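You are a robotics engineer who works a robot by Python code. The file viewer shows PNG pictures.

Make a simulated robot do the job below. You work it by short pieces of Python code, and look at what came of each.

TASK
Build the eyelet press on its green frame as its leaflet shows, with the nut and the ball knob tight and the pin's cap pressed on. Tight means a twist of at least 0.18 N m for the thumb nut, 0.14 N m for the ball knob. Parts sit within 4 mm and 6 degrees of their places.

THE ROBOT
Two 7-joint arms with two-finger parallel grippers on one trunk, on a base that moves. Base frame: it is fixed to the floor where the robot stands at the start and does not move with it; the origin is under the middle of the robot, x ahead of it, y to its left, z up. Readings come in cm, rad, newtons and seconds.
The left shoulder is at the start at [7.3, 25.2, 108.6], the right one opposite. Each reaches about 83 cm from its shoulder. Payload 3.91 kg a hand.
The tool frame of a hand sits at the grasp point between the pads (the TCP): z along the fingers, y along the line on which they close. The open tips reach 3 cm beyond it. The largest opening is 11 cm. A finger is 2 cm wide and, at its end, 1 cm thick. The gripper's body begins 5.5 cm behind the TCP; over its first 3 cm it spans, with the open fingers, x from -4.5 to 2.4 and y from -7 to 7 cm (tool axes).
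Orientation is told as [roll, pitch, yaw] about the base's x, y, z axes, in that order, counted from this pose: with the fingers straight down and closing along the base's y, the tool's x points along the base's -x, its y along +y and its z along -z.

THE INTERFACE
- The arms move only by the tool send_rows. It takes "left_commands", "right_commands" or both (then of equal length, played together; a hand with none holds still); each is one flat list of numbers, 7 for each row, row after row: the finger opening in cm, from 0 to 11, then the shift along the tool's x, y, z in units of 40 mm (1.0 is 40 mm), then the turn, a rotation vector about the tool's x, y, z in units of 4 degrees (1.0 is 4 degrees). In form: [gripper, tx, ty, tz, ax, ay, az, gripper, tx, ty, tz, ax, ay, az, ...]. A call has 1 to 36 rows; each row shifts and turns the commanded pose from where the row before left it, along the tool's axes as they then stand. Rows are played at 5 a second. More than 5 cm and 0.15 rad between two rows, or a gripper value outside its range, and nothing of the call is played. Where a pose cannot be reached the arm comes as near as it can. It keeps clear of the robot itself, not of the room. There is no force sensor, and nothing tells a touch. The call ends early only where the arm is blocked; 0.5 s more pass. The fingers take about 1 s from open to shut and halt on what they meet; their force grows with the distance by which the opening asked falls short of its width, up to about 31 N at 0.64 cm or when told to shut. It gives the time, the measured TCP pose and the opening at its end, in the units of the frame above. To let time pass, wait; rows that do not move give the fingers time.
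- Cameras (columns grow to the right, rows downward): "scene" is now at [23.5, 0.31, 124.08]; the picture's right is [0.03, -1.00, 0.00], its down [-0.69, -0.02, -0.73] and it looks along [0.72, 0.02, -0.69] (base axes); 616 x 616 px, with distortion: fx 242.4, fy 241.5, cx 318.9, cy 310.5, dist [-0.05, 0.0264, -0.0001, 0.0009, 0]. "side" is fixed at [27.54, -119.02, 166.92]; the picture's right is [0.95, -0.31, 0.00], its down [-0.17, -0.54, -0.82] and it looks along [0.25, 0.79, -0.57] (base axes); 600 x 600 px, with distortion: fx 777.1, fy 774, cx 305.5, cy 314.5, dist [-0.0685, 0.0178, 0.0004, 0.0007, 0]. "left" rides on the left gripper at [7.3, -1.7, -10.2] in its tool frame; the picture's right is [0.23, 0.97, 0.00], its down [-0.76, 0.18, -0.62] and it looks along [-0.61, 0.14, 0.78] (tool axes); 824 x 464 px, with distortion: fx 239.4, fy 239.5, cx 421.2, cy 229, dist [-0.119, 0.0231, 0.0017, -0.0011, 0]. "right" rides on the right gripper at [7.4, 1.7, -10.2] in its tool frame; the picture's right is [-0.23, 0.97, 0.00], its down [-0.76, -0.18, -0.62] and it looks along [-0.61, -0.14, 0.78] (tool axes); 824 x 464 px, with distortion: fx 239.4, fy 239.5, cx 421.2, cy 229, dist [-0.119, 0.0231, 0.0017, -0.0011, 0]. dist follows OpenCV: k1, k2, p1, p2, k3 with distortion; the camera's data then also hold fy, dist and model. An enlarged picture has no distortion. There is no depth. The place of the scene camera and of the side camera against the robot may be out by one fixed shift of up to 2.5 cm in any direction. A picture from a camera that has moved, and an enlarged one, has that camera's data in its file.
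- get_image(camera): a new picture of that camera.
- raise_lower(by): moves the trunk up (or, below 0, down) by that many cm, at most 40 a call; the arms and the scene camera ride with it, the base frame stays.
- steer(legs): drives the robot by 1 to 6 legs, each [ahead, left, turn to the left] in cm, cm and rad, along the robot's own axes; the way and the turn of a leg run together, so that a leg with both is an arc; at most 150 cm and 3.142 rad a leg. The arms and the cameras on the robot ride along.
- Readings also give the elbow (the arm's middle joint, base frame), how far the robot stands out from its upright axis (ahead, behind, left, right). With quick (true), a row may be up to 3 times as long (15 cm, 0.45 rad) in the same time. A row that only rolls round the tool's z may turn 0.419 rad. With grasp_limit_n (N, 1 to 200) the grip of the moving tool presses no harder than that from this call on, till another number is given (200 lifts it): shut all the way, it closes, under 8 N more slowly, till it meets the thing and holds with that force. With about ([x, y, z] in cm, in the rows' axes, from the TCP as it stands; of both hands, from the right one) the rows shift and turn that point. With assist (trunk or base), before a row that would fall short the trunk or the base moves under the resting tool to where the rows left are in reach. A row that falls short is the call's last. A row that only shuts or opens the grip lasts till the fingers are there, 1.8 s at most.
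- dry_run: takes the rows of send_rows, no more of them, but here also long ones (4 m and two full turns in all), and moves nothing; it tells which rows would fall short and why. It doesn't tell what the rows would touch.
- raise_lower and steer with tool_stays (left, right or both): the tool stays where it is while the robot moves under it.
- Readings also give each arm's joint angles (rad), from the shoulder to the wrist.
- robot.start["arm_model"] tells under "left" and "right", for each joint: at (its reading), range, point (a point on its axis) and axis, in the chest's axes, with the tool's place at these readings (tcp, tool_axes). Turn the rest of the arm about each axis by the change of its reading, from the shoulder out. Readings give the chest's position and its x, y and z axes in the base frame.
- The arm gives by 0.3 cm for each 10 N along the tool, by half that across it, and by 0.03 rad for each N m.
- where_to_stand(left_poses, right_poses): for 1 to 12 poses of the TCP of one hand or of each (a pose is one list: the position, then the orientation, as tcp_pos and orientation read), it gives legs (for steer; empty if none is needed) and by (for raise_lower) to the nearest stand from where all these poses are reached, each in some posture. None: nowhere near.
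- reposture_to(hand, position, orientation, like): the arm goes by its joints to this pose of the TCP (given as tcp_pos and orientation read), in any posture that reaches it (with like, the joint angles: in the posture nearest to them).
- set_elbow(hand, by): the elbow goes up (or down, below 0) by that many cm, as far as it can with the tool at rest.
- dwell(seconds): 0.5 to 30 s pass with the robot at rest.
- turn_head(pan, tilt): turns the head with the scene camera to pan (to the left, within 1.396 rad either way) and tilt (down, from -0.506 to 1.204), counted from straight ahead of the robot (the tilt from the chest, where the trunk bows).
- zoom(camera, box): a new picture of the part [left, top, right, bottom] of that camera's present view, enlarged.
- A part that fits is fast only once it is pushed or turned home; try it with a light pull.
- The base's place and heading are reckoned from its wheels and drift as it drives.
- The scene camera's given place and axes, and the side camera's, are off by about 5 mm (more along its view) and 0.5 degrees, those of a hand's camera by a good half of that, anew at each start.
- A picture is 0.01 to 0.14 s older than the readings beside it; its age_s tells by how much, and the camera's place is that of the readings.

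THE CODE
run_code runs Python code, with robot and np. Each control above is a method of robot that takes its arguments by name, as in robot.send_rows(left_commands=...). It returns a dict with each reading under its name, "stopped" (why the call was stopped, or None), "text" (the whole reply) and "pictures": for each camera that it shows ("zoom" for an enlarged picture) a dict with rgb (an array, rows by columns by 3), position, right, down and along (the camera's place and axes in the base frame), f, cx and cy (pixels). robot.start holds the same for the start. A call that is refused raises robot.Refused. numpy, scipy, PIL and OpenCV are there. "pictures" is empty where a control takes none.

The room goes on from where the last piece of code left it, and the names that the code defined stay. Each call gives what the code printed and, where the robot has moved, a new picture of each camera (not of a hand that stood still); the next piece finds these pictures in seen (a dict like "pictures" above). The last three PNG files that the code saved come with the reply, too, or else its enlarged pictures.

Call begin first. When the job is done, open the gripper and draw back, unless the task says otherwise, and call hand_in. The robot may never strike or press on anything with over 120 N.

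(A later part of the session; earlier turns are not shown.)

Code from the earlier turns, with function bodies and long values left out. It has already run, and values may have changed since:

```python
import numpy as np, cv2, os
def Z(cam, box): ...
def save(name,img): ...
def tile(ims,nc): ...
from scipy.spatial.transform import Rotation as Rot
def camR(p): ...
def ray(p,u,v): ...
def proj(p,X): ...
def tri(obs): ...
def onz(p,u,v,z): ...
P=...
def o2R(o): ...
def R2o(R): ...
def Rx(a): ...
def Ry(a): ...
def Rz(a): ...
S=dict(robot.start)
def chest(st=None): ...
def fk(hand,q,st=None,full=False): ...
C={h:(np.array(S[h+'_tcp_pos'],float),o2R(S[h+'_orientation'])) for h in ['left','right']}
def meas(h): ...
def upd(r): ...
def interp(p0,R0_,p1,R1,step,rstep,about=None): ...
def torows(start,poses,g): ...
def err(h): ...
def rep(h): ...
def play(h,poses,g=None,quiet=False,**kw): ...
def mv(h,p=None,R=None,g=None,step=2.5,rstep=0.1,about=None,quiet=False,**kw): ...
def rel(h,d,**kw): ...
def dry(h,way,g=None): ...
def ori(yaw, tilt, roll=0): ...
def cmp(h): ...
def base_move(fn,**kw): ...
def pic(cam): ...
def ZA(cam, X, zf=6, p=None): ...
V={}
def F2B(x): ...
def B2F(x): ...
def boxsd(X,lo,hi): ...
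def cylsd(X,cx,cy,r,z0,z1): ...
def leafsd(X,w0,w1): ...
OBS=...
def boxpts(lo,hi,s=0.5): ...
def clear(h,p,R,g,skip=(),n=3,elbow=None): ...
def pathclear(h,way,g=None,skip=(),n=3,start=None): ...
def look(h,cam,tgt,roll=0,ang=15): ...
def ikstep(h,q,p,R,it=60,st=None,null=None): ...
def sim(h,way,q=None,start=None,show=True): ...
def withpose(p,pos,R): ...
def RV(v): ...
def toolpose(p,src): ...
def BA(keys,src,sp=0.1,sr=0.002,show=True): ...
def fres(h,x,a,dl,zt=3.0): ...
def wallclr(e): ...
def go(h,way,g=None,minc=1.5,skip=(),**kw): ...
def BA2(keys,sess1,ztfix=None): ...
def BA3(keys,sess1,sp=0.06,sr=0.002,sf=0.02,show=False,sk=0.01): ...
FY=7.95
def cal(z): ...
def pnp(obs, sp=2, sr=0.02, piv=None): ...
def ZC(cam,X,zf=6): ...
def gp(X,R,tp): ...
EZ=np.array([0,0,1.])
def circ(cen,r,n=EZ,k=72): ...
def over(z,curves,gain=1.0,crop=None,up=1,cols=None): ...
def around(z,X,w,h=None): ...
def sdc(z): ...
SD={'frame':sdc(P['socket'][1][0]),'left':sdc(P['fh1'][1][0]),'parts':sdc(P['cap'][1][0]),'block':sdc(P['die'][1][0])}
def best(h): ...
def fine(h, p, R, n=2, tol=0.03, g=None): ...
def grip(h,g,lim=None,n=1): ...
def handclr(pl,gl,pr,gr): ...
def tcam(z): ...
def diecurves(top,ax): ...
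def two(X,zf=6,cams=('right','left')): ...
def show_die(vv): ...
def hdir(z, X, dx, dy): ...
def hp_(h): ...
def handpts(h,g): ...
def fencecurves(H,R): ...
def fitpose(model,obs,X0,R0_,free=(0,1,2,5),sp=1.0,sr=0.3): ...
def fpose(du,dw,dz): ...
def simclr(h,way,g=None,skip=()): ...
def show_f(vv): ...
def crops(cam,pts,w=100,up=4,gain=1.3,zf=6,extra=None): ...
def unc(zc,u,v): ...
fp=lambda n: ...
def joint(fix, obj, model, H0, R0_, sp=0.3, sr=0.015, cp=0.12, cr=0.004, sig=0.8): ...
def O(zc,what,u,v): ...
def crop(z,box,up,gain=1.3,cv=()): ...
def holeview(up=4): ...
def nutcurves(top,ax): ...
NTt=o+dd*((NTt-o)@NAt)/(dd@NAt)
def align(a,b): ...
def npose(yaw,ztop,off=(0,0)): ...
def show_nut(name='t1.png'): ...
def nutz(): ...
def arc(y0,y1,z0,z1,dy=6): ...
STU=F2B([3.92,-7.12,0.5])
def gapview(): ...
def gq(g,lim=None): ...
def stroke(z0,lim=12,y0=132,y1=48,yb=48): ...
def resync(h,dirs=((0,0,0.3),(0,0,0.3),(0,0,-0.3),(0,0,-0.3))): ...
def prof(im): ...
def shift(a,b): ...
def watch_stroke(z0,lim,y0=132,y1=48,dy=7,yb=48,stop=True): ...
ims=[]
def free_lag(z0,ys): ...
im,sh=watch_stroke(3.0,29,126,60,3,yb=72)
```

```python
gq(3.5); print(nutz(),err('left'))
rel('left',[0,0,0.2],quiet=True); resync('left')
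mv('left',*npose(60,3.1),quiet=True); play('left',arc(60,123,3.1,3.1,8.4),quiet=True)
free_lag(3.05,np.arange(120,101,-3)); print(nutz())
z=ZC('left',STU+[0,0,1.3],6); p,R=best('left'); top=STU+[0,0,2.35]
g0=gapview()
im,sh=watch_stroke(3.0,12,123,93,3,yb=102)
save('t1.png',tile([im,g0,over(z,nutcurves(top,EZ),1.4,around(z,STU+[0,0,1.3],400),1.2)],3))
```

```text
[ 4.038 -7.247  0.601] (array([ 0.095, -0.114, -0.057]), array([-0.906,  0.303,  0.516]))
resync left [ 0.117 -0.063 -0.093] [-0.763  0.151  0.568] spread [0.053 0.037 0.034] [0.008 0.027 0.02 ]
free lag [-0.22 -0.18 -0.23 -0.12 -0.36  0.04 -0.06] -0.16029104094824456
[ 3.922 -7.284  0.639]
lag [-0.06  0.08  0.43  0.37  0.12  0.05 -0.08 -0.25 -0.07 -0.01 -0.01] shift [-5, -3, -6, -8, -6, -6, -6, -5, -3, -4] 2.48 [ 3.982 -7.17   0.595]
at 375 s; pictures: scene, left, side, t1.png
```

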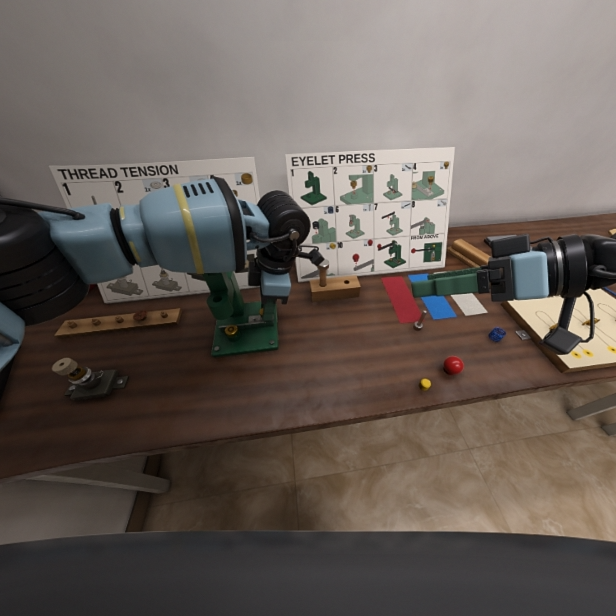

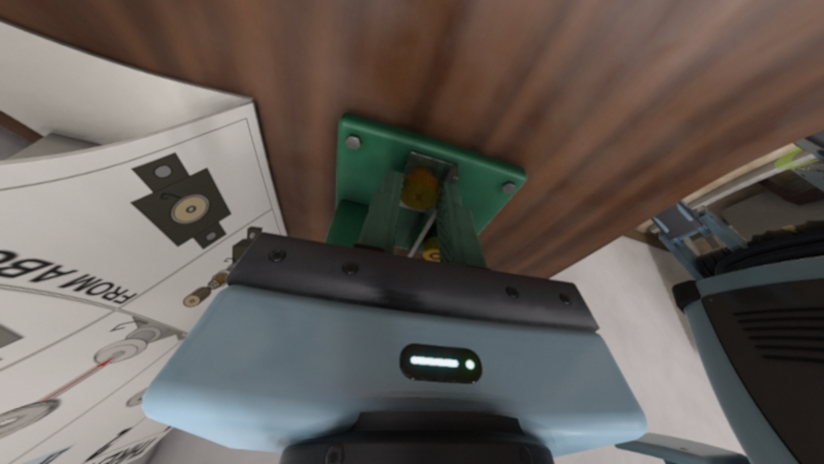

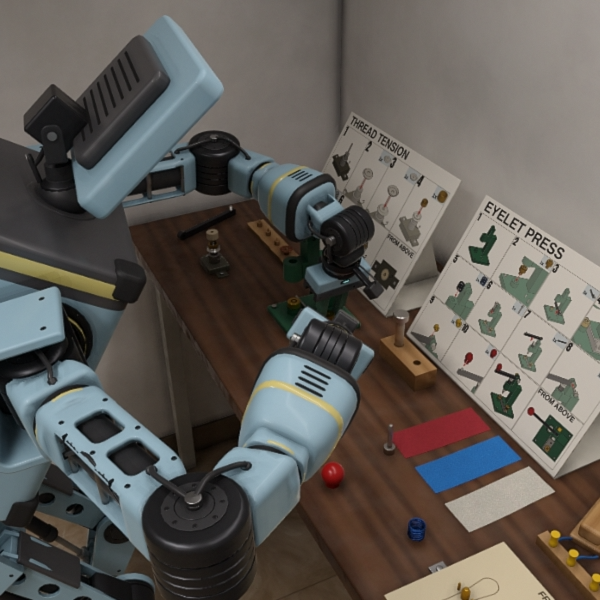

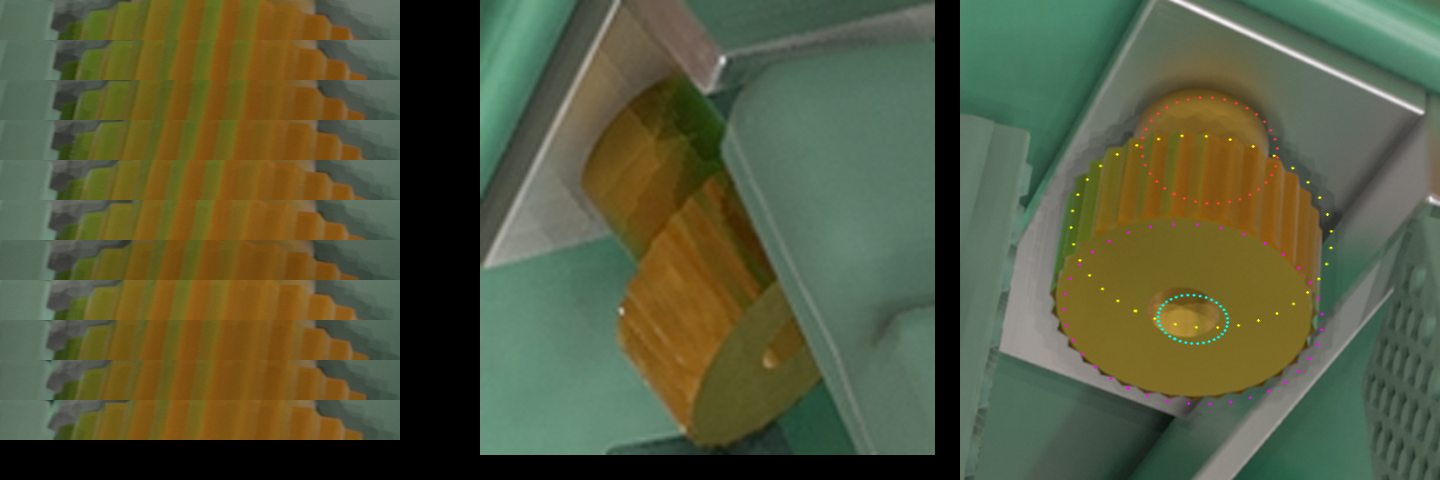

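```python
gq(3.4); play('left',arc(93,126,3.05,3.05,8.4),quiet=True)
free_lag(3.05,np.arange(123,104,-3)); print(nutz())
im,sh=watch_stroke(3.0,24,126,81,3,yb=105)
gq(3.4); free_lag(3.05,np.arange(78,62,-3)); print(nutz())
save('t1.png',tile([im,gapview()],2))
```

```text
free lag [-0.22 -0.12 -0.3  -0.38 -0.09  0.02 -0.03] -0.15847440469260857
[ 3.828 -7.231  0.733]
lag [-0.23 -0.08  0.3   0.43  0.5   0.22  0.52  0.5   0.23  0.18  0.44  0.01  0.15  0.06 -0.05  0.26] shift [-4, -5, -3, -6, -5, -5, -3, -8, -7, -2, -9, -5, -3, -6, -5] 2.38 [ 3.947 -7.415  0.742]
free lag [ 0.    0.1  -0.04  0.12 -0.12 -0.21] -0.023710374413062923
[ 3.925 -7.379  0.701]
at 394 s; pictures: scene, left, side, t1.png
```

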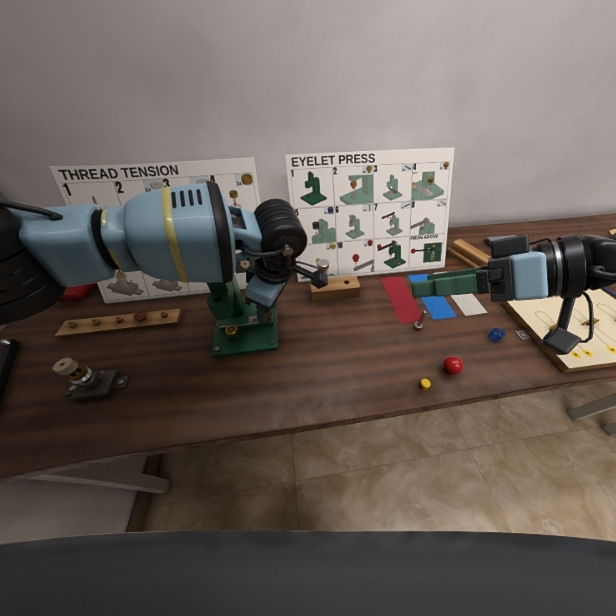

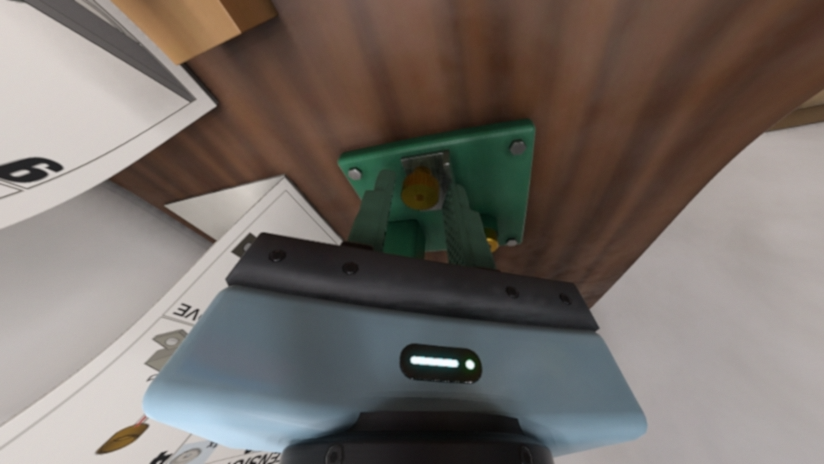

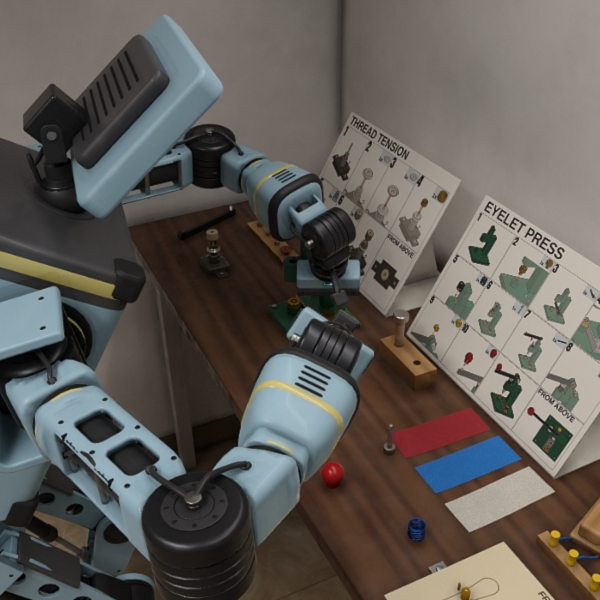

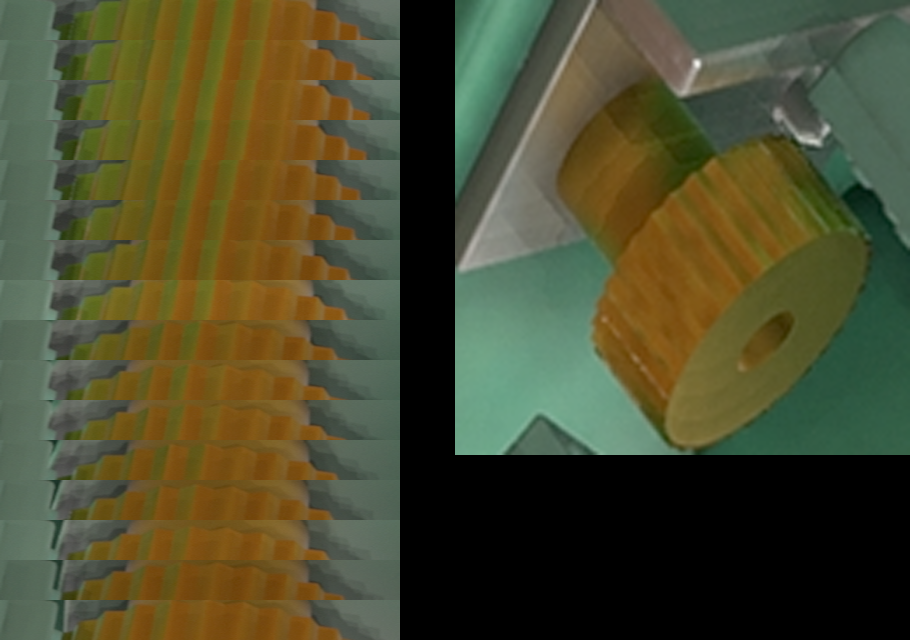

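```python
rel('left',[0,0,0.2],quiet=True); resync('left')
mv('left',*npose(63,3.05),quiet=True); play('left',arc(63,126,3.05,3.05,8.4),quiet=True)
free_lag(3.0,np.arange(123,110,-3)); print(nutz())
im,sh=watch_stroke(2.97,200,126,87,3,yb=111)
gq(3.4); free_lag(3.05,np.arange(84,71,-3)); print(nutz())
save('t1.png',tile([im,gapview()],2))
```

```text
resync left [-0.012 -0.286  0.095] [ 0.319 -0.294 -0.173] spread [0.037 0.014 0.021] [0.024 0.013 0.023]
free lag [-0.07 -0.06 -0.05  0.16  0.01] -0.001993939783629509
[ 3.845 -7.167  0.623]
lag [-0.02  0.34  0.15  0.5   0.62  0.75  0.64  1.15  0.82  0.81  0.51  0.34  0.49  0.4 ] shift [-3, -8, -4, -4, -3, -1, -1, -6, -2, -7, -6, -3, -8] 2.45 [ 3.914 -7.251  0.578]
free lag [ 0.    0.   -0.05 -0.07  0.05] -0.011849485174593775
[ 3.747 -7.201  0.656]
at 415 s; pictures: scene, left, side, t1.png
```

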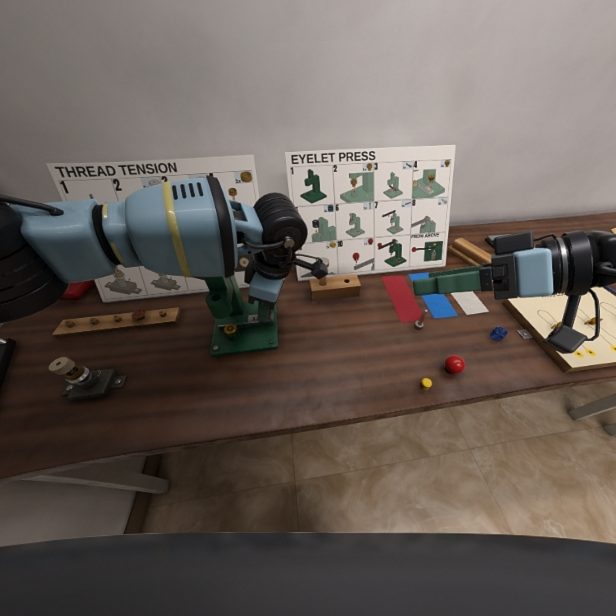

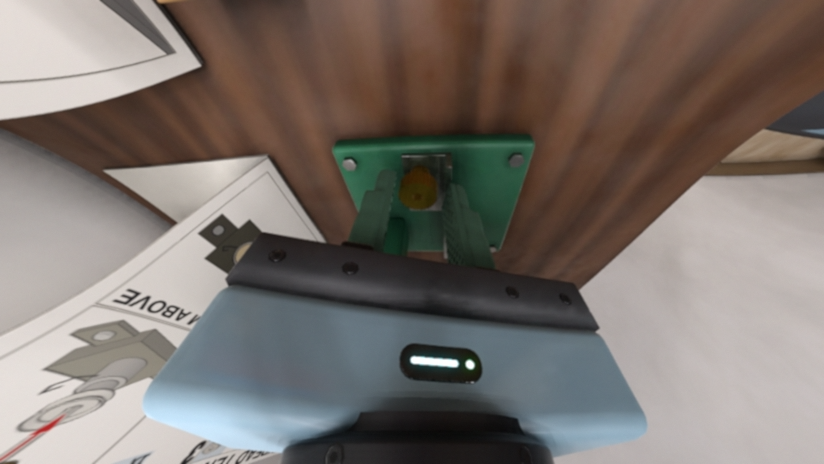

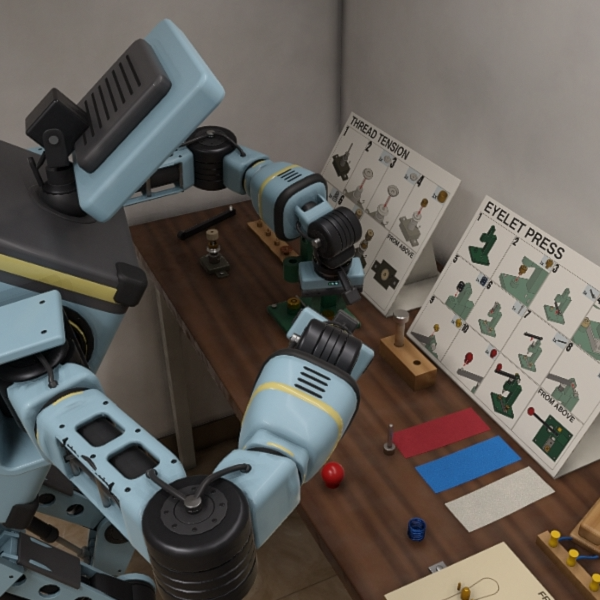

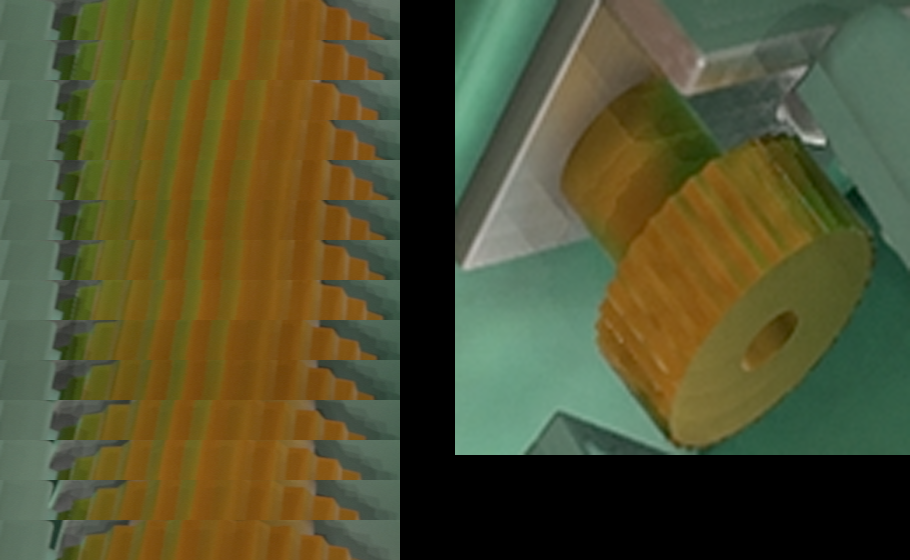

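```python
OBS['nut']=lambda X:cylsd(X,3.85,-7.15,1.3,0,2.9)
rel('left',[0,0,2.0],step=0.7,quiet=True)
go('left',[(C['left'][0]+Rz(FY)@[-0.5,-1.5,2.5],C['left'][1]),(F2B([-12,-7,13]),ori(FY+70,15)),(F2B([-13,12,22]),ori(FY+20,15))],g=3.4,minc=1.0)
resync('left'); resync('right')
SP0=F2B([-8,-56.9,0.5])
way=[(F2B([-12,-48,16]),ori(FY,10))]
go('right',way,g=8)
V['p1']=ZC('right',SP0,6); V['p2']=ZC('right',F2B([-2.8,-40.8,1.5]),6); V['p3']=ZC('right',F2B([-15,-40,0.5]),4)
save('t1.png',tile([over(V[k],[],1.2) for k in ('p1','p2','p3')],1))
```

```text
clear [(2.54, 'finger', 'nut'), (3.68, 'back', 'clevis'), (3.71, 'finger', 'fence')]
left tcp [ 47.52  13.26 103.34] err [ 0.228  0.093 -0.04 ] rot [-0.119 -0.012  0.21 ] grip 3.33 q [2.466, 1.173, -1.471, 2.426, -1.405, 1.792, -1.398] elb [32.61, 39.41, 115.25]
resync left [ 0.127  0.079 -0.014] [-0.158 -0.066  0.169] spread [0.039 0.075 0.035] [0.023 0.004 0.009]
resync right [-0.059 -0.02  -0.018] [ 0.031 -0.01  -0.113] spread [0.012 0.095 0.015] [0.035 0.042 0.018]
clear [(9.85, 'finger', 'pin'), (10.07, 'finger', 'ball'), (12.1, 'finger', 'spring')]
right tcp [ 56.59 -46.28  97.21] err [ 0.009 -0.162 -0.17 ] rot [-0.204 -0.171 -0.026] grip 8.03 q [2.574, 1.134, -1.857, 2.105, -1.47, 1.468, -2.339] elb [32.91, -69.65, 114.97]
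at 428 s; pictures: scene, right, left, side, t1.png
```

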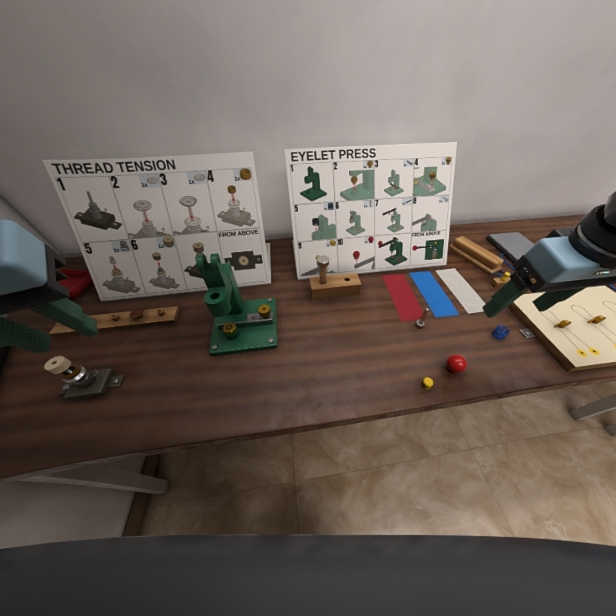

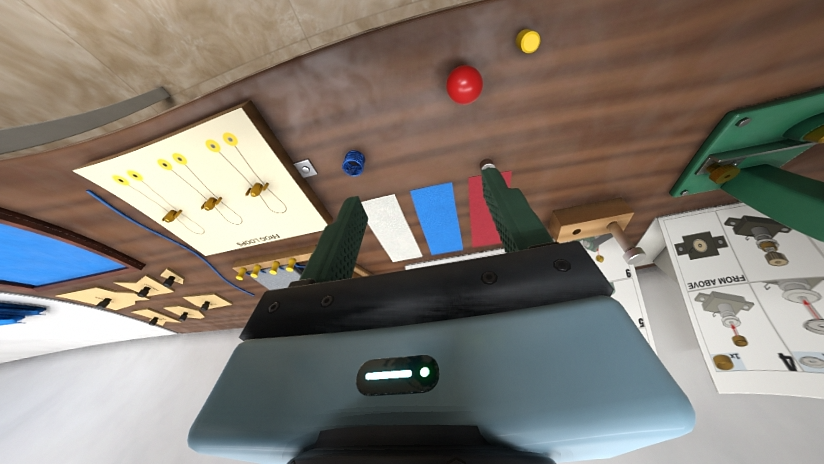

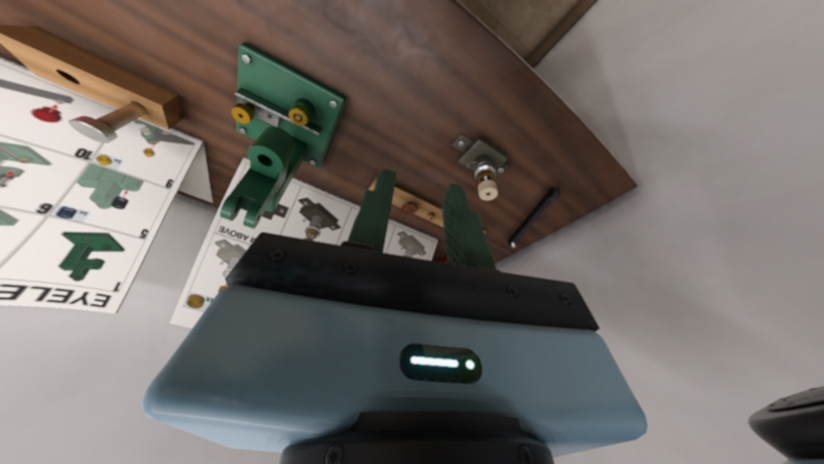

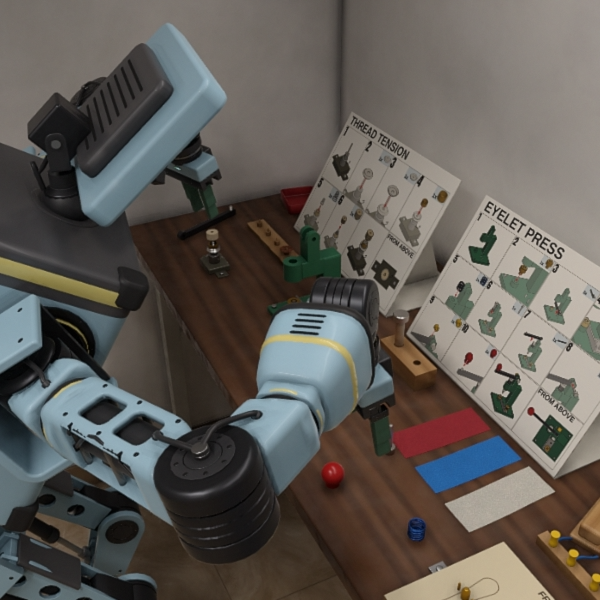

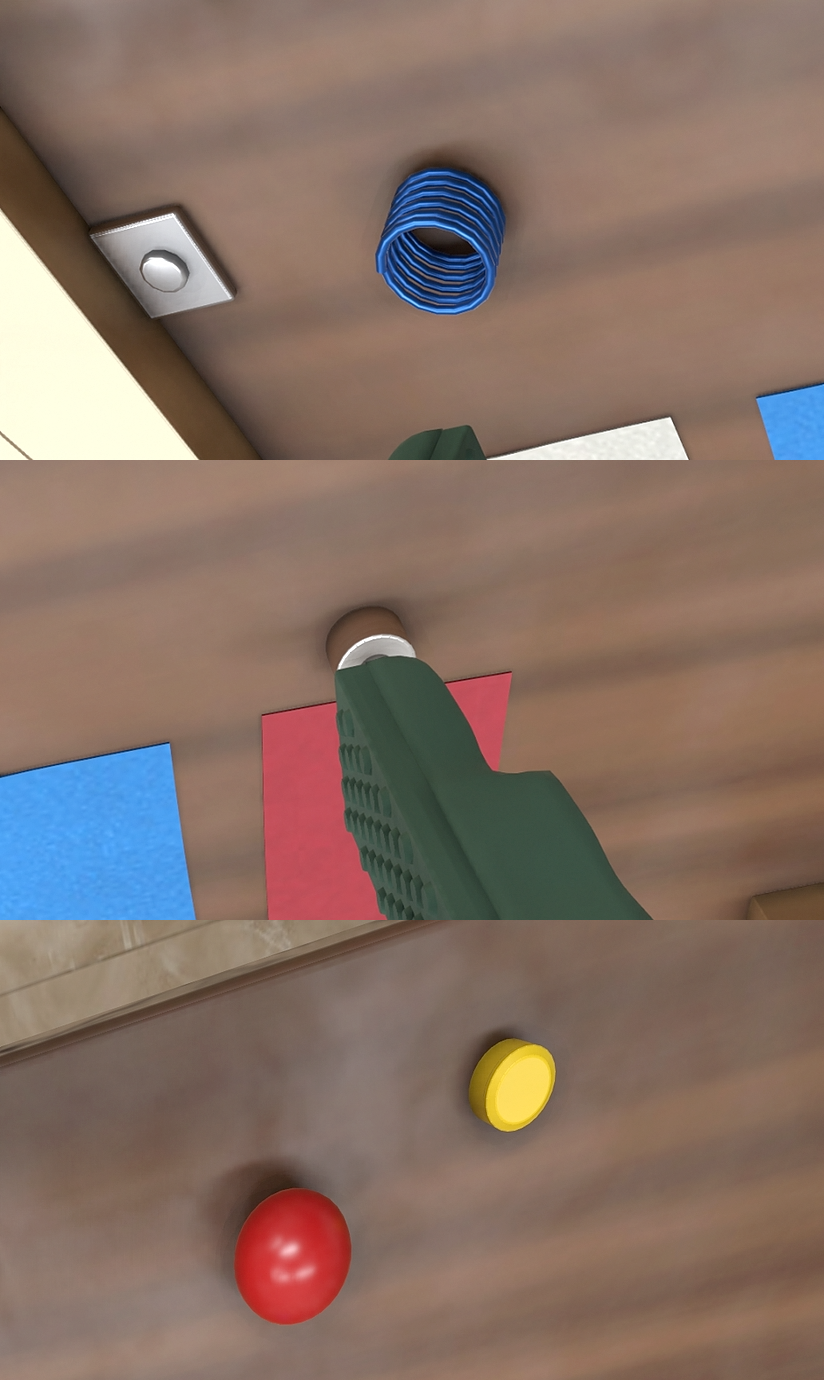

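```python
sp=SD['parts']; s0p=P['cap'][0][0]
SPT,e=tri([(V['p1'],437,266),(sp,480,1015-616)]); print('spring top',B2F(SPT),e)
CAPT,e=tri([(V['p3'],520,1087-920),(sp,72,768-616)]); print('cap top',B2F(CAPT),e)
BALL,e=tri([(V['p3'],293,1256-920),(sp,187,837-616)]); print('ball',B2F(BALL),e)
TS=30; Rs=ori(FY,TS)
ws=gp(SPT-[0,0,1.55],Rs,[0.3,0,2.95])
go('right',[(ws[0]+[0,0,8],Rs),(ws[0]+[0,0,3],Rs)],g=4.2)
V['p4']=ZC('right',SPT-[0,0,1],6); V['p5']=ZC('side',SPT-[0,0,1],6)
def sprcurves(top,ax,H=2.4,R=1.2): return [circ(top,R,ax),circ(top-H*ax,R,ax)]
save('t1.png',tile([over(V['p4'],sprcurves(SPT,EZ),1.2),over(V['p5'],sprcurves(SPT,EZ),1.2,around(V['p5'],SPT-[0,0,1],230),2)],2))
```

```text
spring top [ -7.974 -56.681   1.16 ] [0.133 0.133]
cap top [-16.255 -36.525   0.599] [0.103 0.103]
ball [-13.846 -42.816   0.997] [0.082 0.082]
NOT MOVED [(1.49, 'finger', 'board'), (2.73, 'finger', 'spring'), (3.42, 'finger', 'table'), (7.41, 'body', 'board')] 0.0 [ 2.36  1.39 -2.    2.11 -1.96  0.96 -2.44] every row is in reach
Traceback (most recent call last):
  File "code76", line 8, in <module>
    go('right',[(ws[0]+[0,0,8],Rs),(ws[0]+[0,0,3],Rs)],g=4.2)
    ~~^^^^^^^^^^^^^^^^^^^^^^^^^^^^^^^^^^^^^^^^^^^^^^^^^^^^^^^
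  File "code19", line 17, in go
    print('NOT MOVED',cl,worst,q,t); raise RuntimeError('not moved')
                                     ^^^^^^^^^^^^^^^^^^^^^^^^^^^^^^^
RuntimeError: not moved
at 428 s; pictures: scene, side
```

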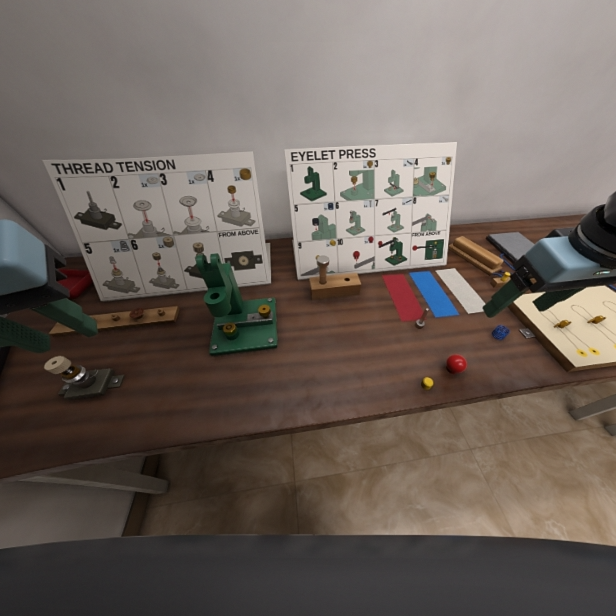

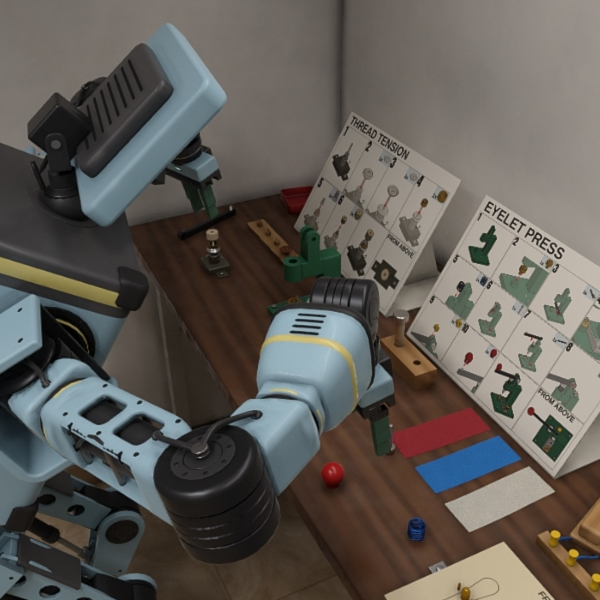

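```python
grip('right',4.0)
go('right',[(ws[0]+[0,0,8],Rs),(ws[0]+[0,0,3],Rs)])
V['p4']=ZC('right',SPT-[0,0,1],6); V['p5']=ZC('side',SPT-[0,0,1],6)
def sprcurves(top,ax,H=2.4,R=1.2): return [circ(top,R,ax),circ(top-H*ax,R,ax)]
save('t1.png',tile([over(V['p4'],sprcurves(SPT,EZ),1.2),over(V['p5'],sprcurves(SPT,EZ),1.2,around(V['p5'],SPT-[0,0,1],230),2)],2))
```

```text
grip right 3.99 err [-0.031 -0.162 -0.13 ] [-0.204 -0.171 -0.026]
NOT MOVED [(0.98, 'finger', 'spring'), (3.4, 'finger', 'board'), (3.42, 'finger', 'table'), (7.41, 'body', 'board')] 0.0 [ 2.35  1.39 -2.    2.11 -1.96  0.96 -2.44] every row is in reach
Traceback (most recent call last):
  File "code77", line 3, in <module>
    go('right',[(ws[0]+[0,0,8],Rs),(ws[0]+[0,0,3],Rs)])
    ~~^^^^^^^^^^^^^^^^^^^^^^^^^^^^^^^^^^^^^^^^^^^^^^^^^
  File "code19", line 17, in go
    print('NOT MOVED',cl,worst,q,t); raise RuntimeError('not moved')
                                     ^^^^^^^^^^^^^^^^^^^^^^^^^^^^^^^
RuntimeError: not moved
at 429 s; pictures: scene, right, side
```

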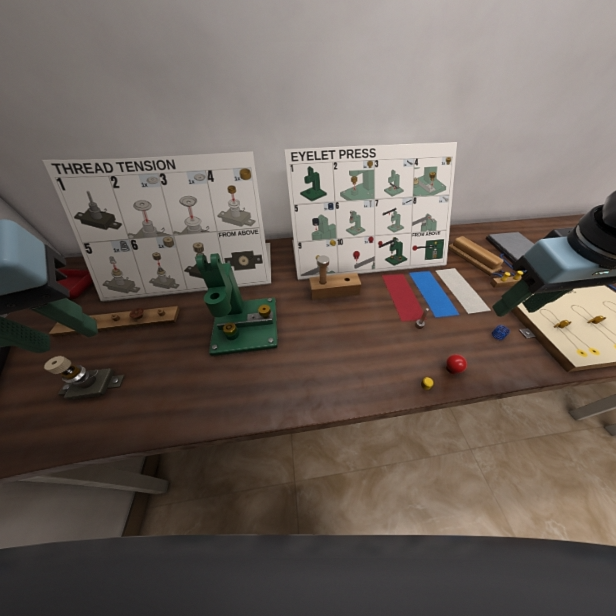

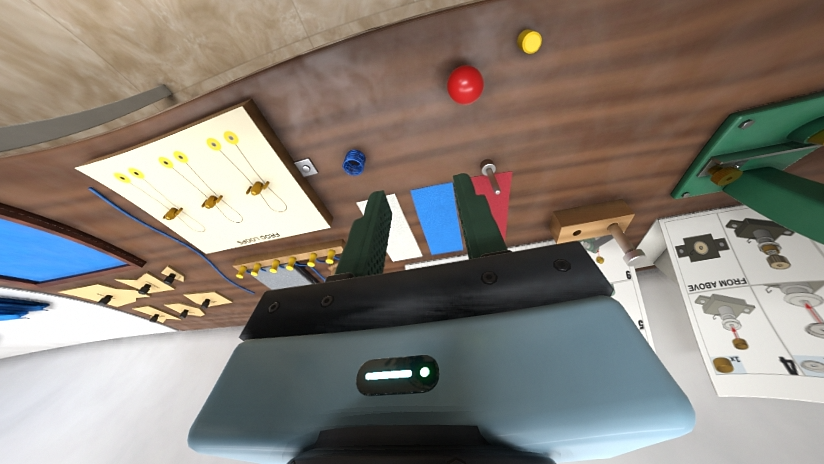

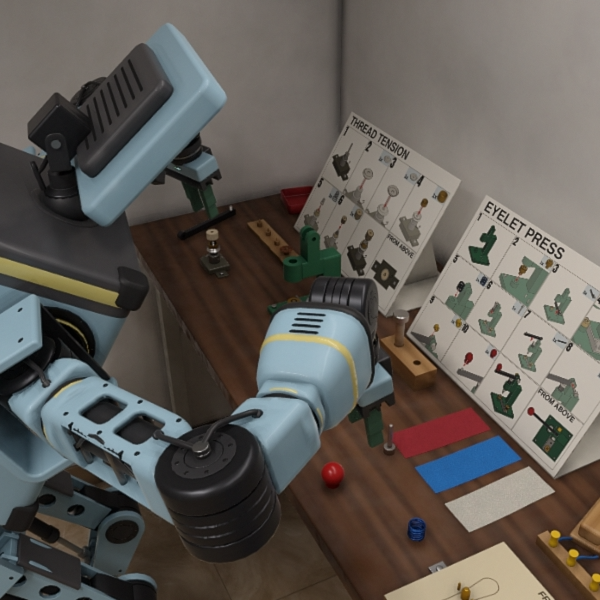

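```python
V['p2']=ZC('right',F2B([-2.8,-40.8,1.5]),6)
del OBS['spring']
go('right',[(ws[0]+[0,0,8],Rs),(ws[0]+[0,0,3],Rs)])
V['p4']=ZC('right',SPT-[0,0,1],6); V['p5']=ZC('side',SPT-[0,0,1],6)
def sprcurves(top,ax,H=2.4,R=1.2): return [circ(top,R,ax),circ(top-H*ax,R,ax)]
save('t1.png',tile([over(V['p4'],sprcurves(SPT,EZ),1.2,[200,0,660,460]),over(V['p5'],sprcurves(SPT,EZ),1.2,around(V['p5'],SPT-[0,0,1],230),2),over(V['p2'],[],1.2,[200,0,660,460])],3))
```

```text
clear [(3.4, 'finger', 'board'), (3.42, 'finger', 'table'), (7.41, 'body', 'board')]
right tcp [ 60.52 -54.37  86.47] err [-0.045 -0.042 -0.225] rot [-0.185 -0.108  0.243] grip 3.99 q [2.297, 1.396, -1.941, 2.11, -1.976, 0.967, -2.445] elb [25.85, -72.94, 108.68]
at 431 s; pictures: scene, right, side, t1.png
```

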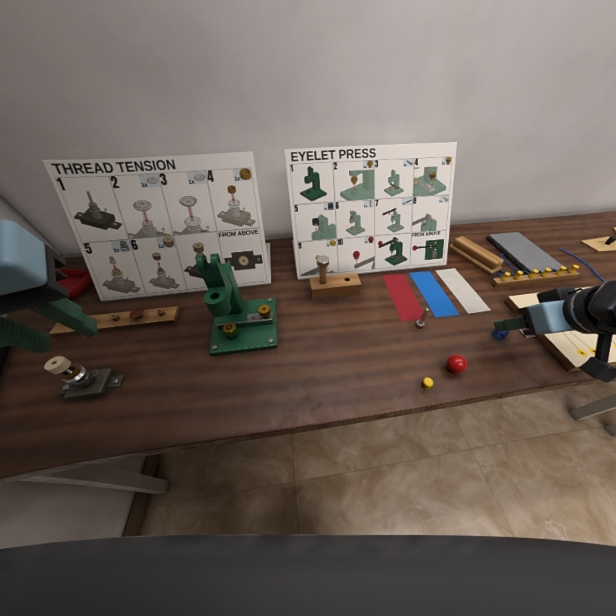

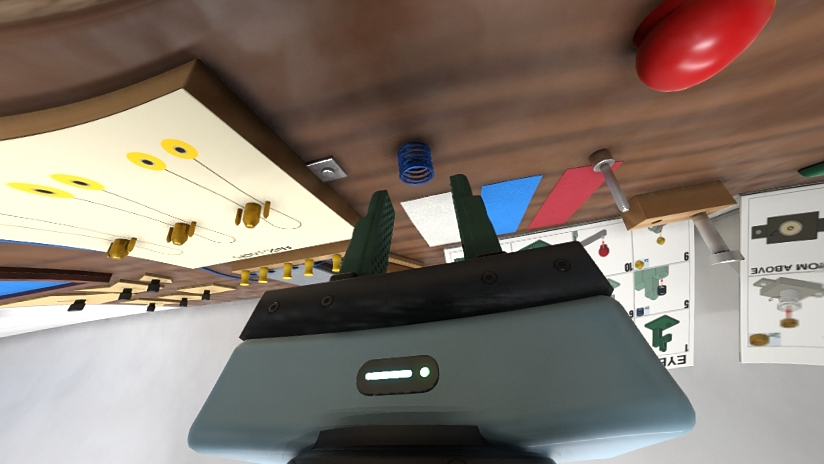

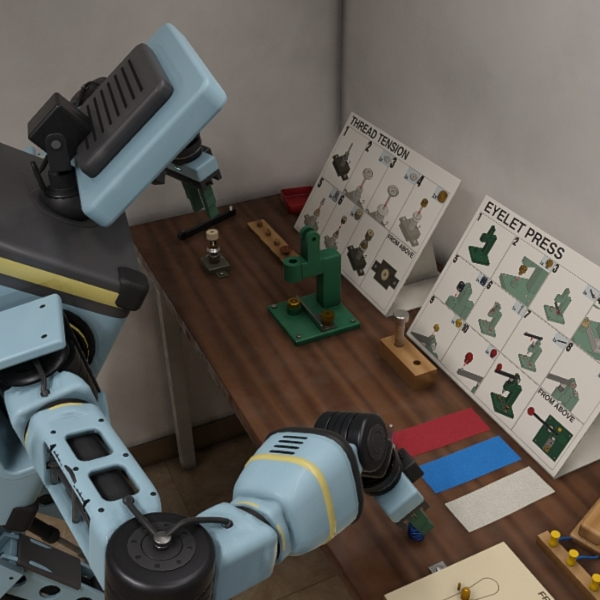

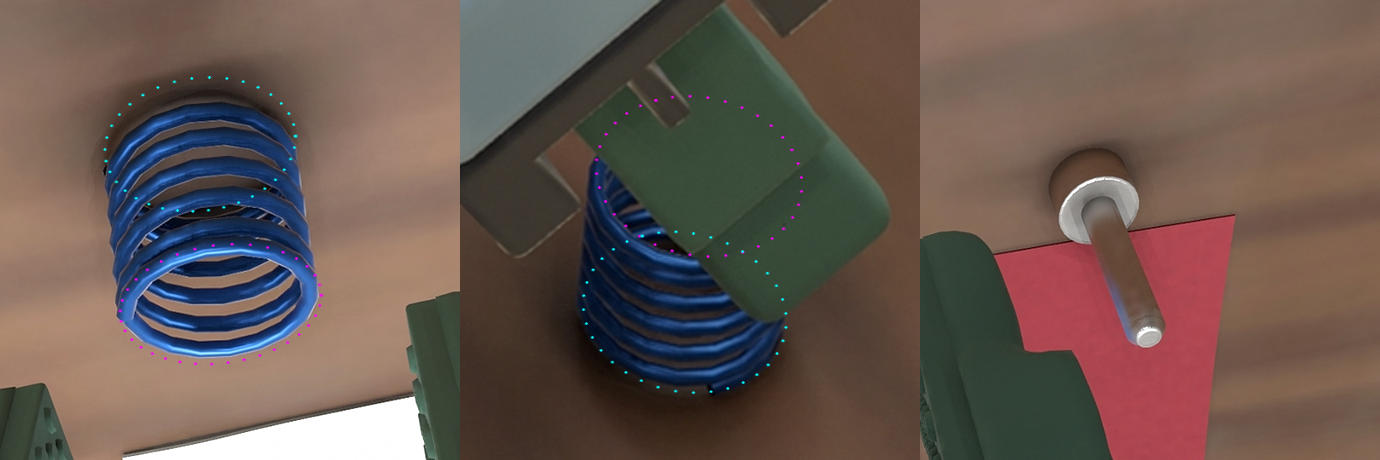

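```python
mv('right',ws[0]+[0.05,0,0.2],Rs,step=0.7)
grip('right',0,8)
pa=best('right'); za=ZC('right',SPT-[0,0,1],6)
rel('right',[0,0,4],step=1)
zb=ZC('right',SPT+[0,0,3],6)
SAt=pa[1].T@EZ; SPt=pa[1].T@(SPT-pa[0]); SPt[1]=0; print(SPt,SAt)
save('t1.png',tile([over(tcam(z),sprcurves(SPt,SAt,2.3),1.3,[200,0,660,460],1.5) for z in (za,zb)],2))
```

```text
right tcp [ 60.86 -54.29  84.03] err [0.245 0.038 0.135] rot [-0.144 -0.044  0.157] grip 3.99 q [2.241, 1.365, -1.981, 2.075, -2.042, 0.894, -2.407] elb [26.89, -72.6, 108.53]
grip right 2.37 err [0.255 0.038 0.135] [-0.038 -0.086  0.272]
right tcp [ 60.88 -54.45  87.81] err [ 0.265 -0.122 -0.085] rot [-0.283 -0.121  0.128] grip 2.37 q [2.299, 1.389, -1.916, 2.098, -1.948, 0.986, -2.464] elb [26.64, -72.84, 109.27]
[-0.154  0.     1.692] [-0.5   -0.003 -0.866]
at 435 s; pictures: scene, right, side, t1.png
```

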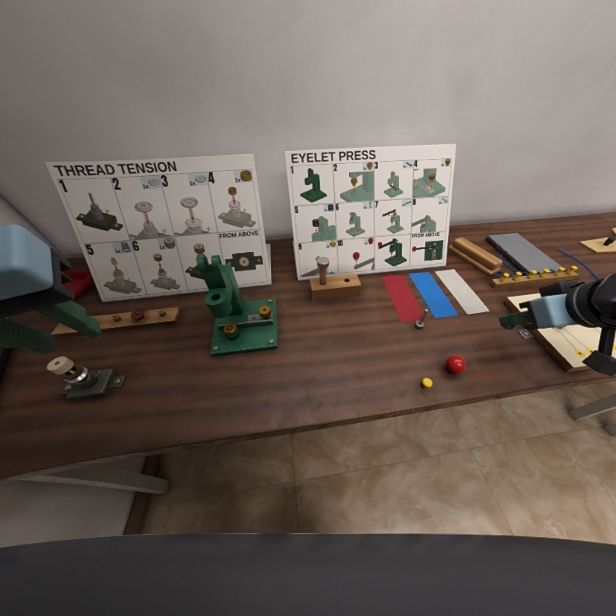

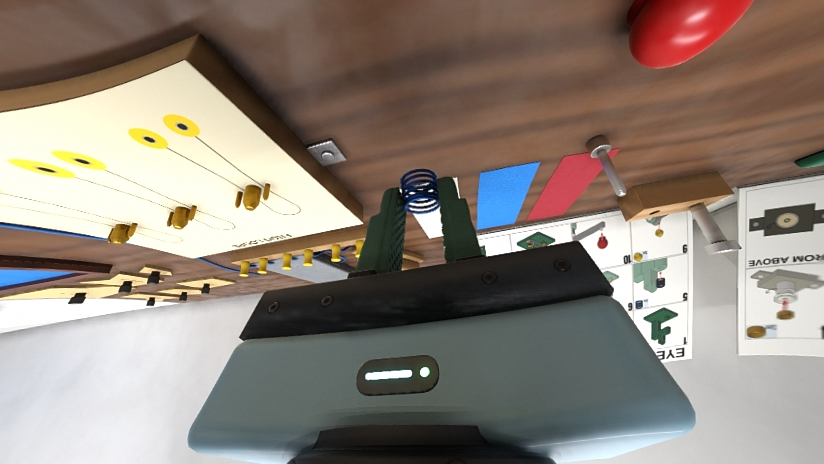

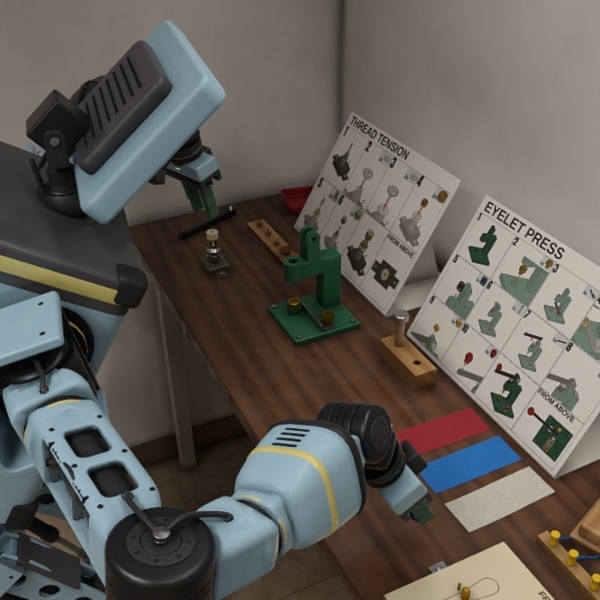

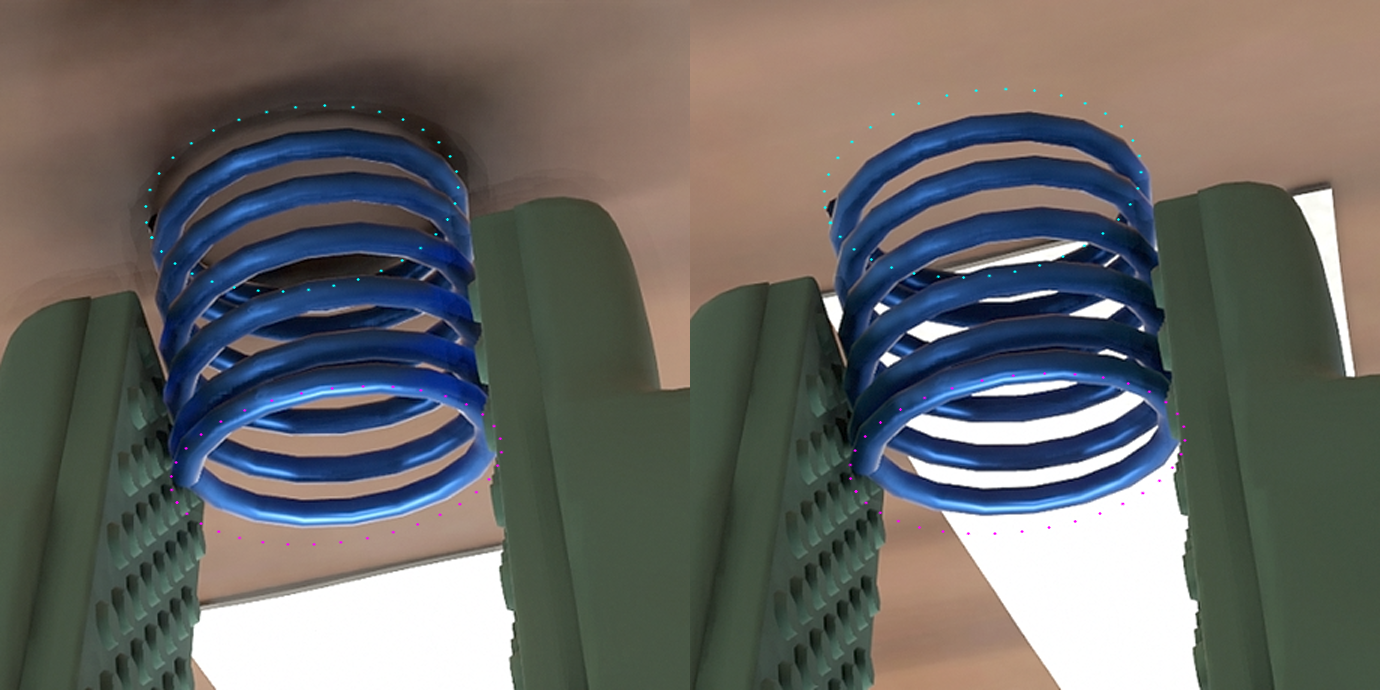

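```python
BORE=F2B([0,0,11.69])
Rs2=ori(FY+5,TS); Rs2=align(Rs2@SAt,EZ)@Rs2
hs=gp(BORE+[0,0,2.3+0.7],Rs2,SPt)
for cp,ang,roll in [([-3,25,24],10,-160),([-3,25,24],5,-120),([-5,25,22],5,-100)]:
    wl=look('left',F2B(cp),BORE,roll,ang); print(cp,B2F(wl[0]),simclr('left',[wl],9),handclr(wl,9,hs,2.4))
wl=look('left',F2B([-3,25,24]),BORE,-120,5)
go('left',[wl],g=9)
way=[(C['right'][0]+[0,0,12],C['right'][1]),(F2B([-8,-20,21]),Rs2),(hs[0]+Rz(FY)@[-5,0,2.5],Rs2),(hs[0]+[0,0,2],Rs2)]
go('right',way,minc=0.8)
go('right',[hs],minc=0.5,step=0.7)
def show_sp():
    p,R=best('right'); top=p+R@SPt; ax=R@SAt; print('spring bottom',B2F(top-2.3*ax),ax)
    cv=sprcurves(top,ax,2.3)+[circ(BORE,0.8),circ(BORE,1.9)]
    X=BORE+[0,0,1]; vv={k:ZC(k,X,6) for k in ('right','left','side')}
    save('t1.png',tile([over(vv[k],cv,1.4,around(vv[k],X,s),600/s) for k,s in [('right',450),('left',300),('side',180)]],3)); return vv
vv=show_sp()
```

```text
[-3, 25, 24] [-1.815 17.329 13.87 ] ([(3.91, 'back', 'tension'), (4.19, 'fore', 'wall'), (4.26, 'body', 'tension'), (5.23, 'finger', 'tension')], 0.0, array([ 1.98,  1.48, -1.66,  1.73, -0.26,  1.08, -1.99])) (11.53, ('finger', 'finger'))
[-3, 25, 24] [ 2.593 17.878 15.008] ([(4.73, 'fore', 'wall'), (6.58, 'finger', 'tension'), (7.32, 'body', 'tension'), (8.99, 'finger', 'clevis')], 0.0, array([ 1.99,  1.35, -1.56,  1.55, -0.42,  1.18, -2.53])) (10.93, ('finger', 'body'))
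[-5, 25, 22] [ 2.682 17.297 15.329] ([(4.25, 'fore', 'wall'), (6.87, 'body', 'tension'), (6.91, 'finger', 'tension'), (8.47, 'finger', 'rack')], 0.0001, array([ 1.99,  1.38, -1.58,  1.61, -0.38,  1.08, -2.87])) (9.31, ('finger', 'body'))
clear [(4.73, 'fore', 'wall'), (6.58, 'finger', 'tension'), (7.32, 'body', 'tension')]
left tcp [61.71 21.08 96.26] err [-0.212 -0.065 -0.128] rot [-0.203  0.522  0.123] grip 9.05 q [1.913, 1.354, -1.473, 1.555, -0.443, 1.183, -2.506] elb [28.38, 41.37, 106.67]
NOT MOVED [(0.77, 'finger', 'clevis'), (3.27, 'finger', 'head'), (3.29, 'finger', 'arm'), (5.36, 'finger', 'board')] 0.0 [ 2.44 -0.25 -1.69  1.34 -1.73  1.35 -1.74] right hand would fall short: row 4 (row 4: the arm would meet the robot's body; short by 4.8 cm and 0.0 rad; the last pose is in reach with the trunk moved by 5.0 cm; with assist the robot looks for a place from which the rows are in reach)
Traceback (most recent call last):
  File "code80", line 10, in <module>
    go('right',way,minc=0.8)
    ~~^^^^^^^^^^^^^^^^^^^^^^
  File "code19", line 17, in go
    print('NOT MOVED',cl,worst,q,t); raise RuntimeError('not moved')
                                     ^^^^^^^^^^^^^^^^^^^^^^^^^^^^^^^
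RuntimeError: not moved
at 438 s; pictures: scene, left, side
```

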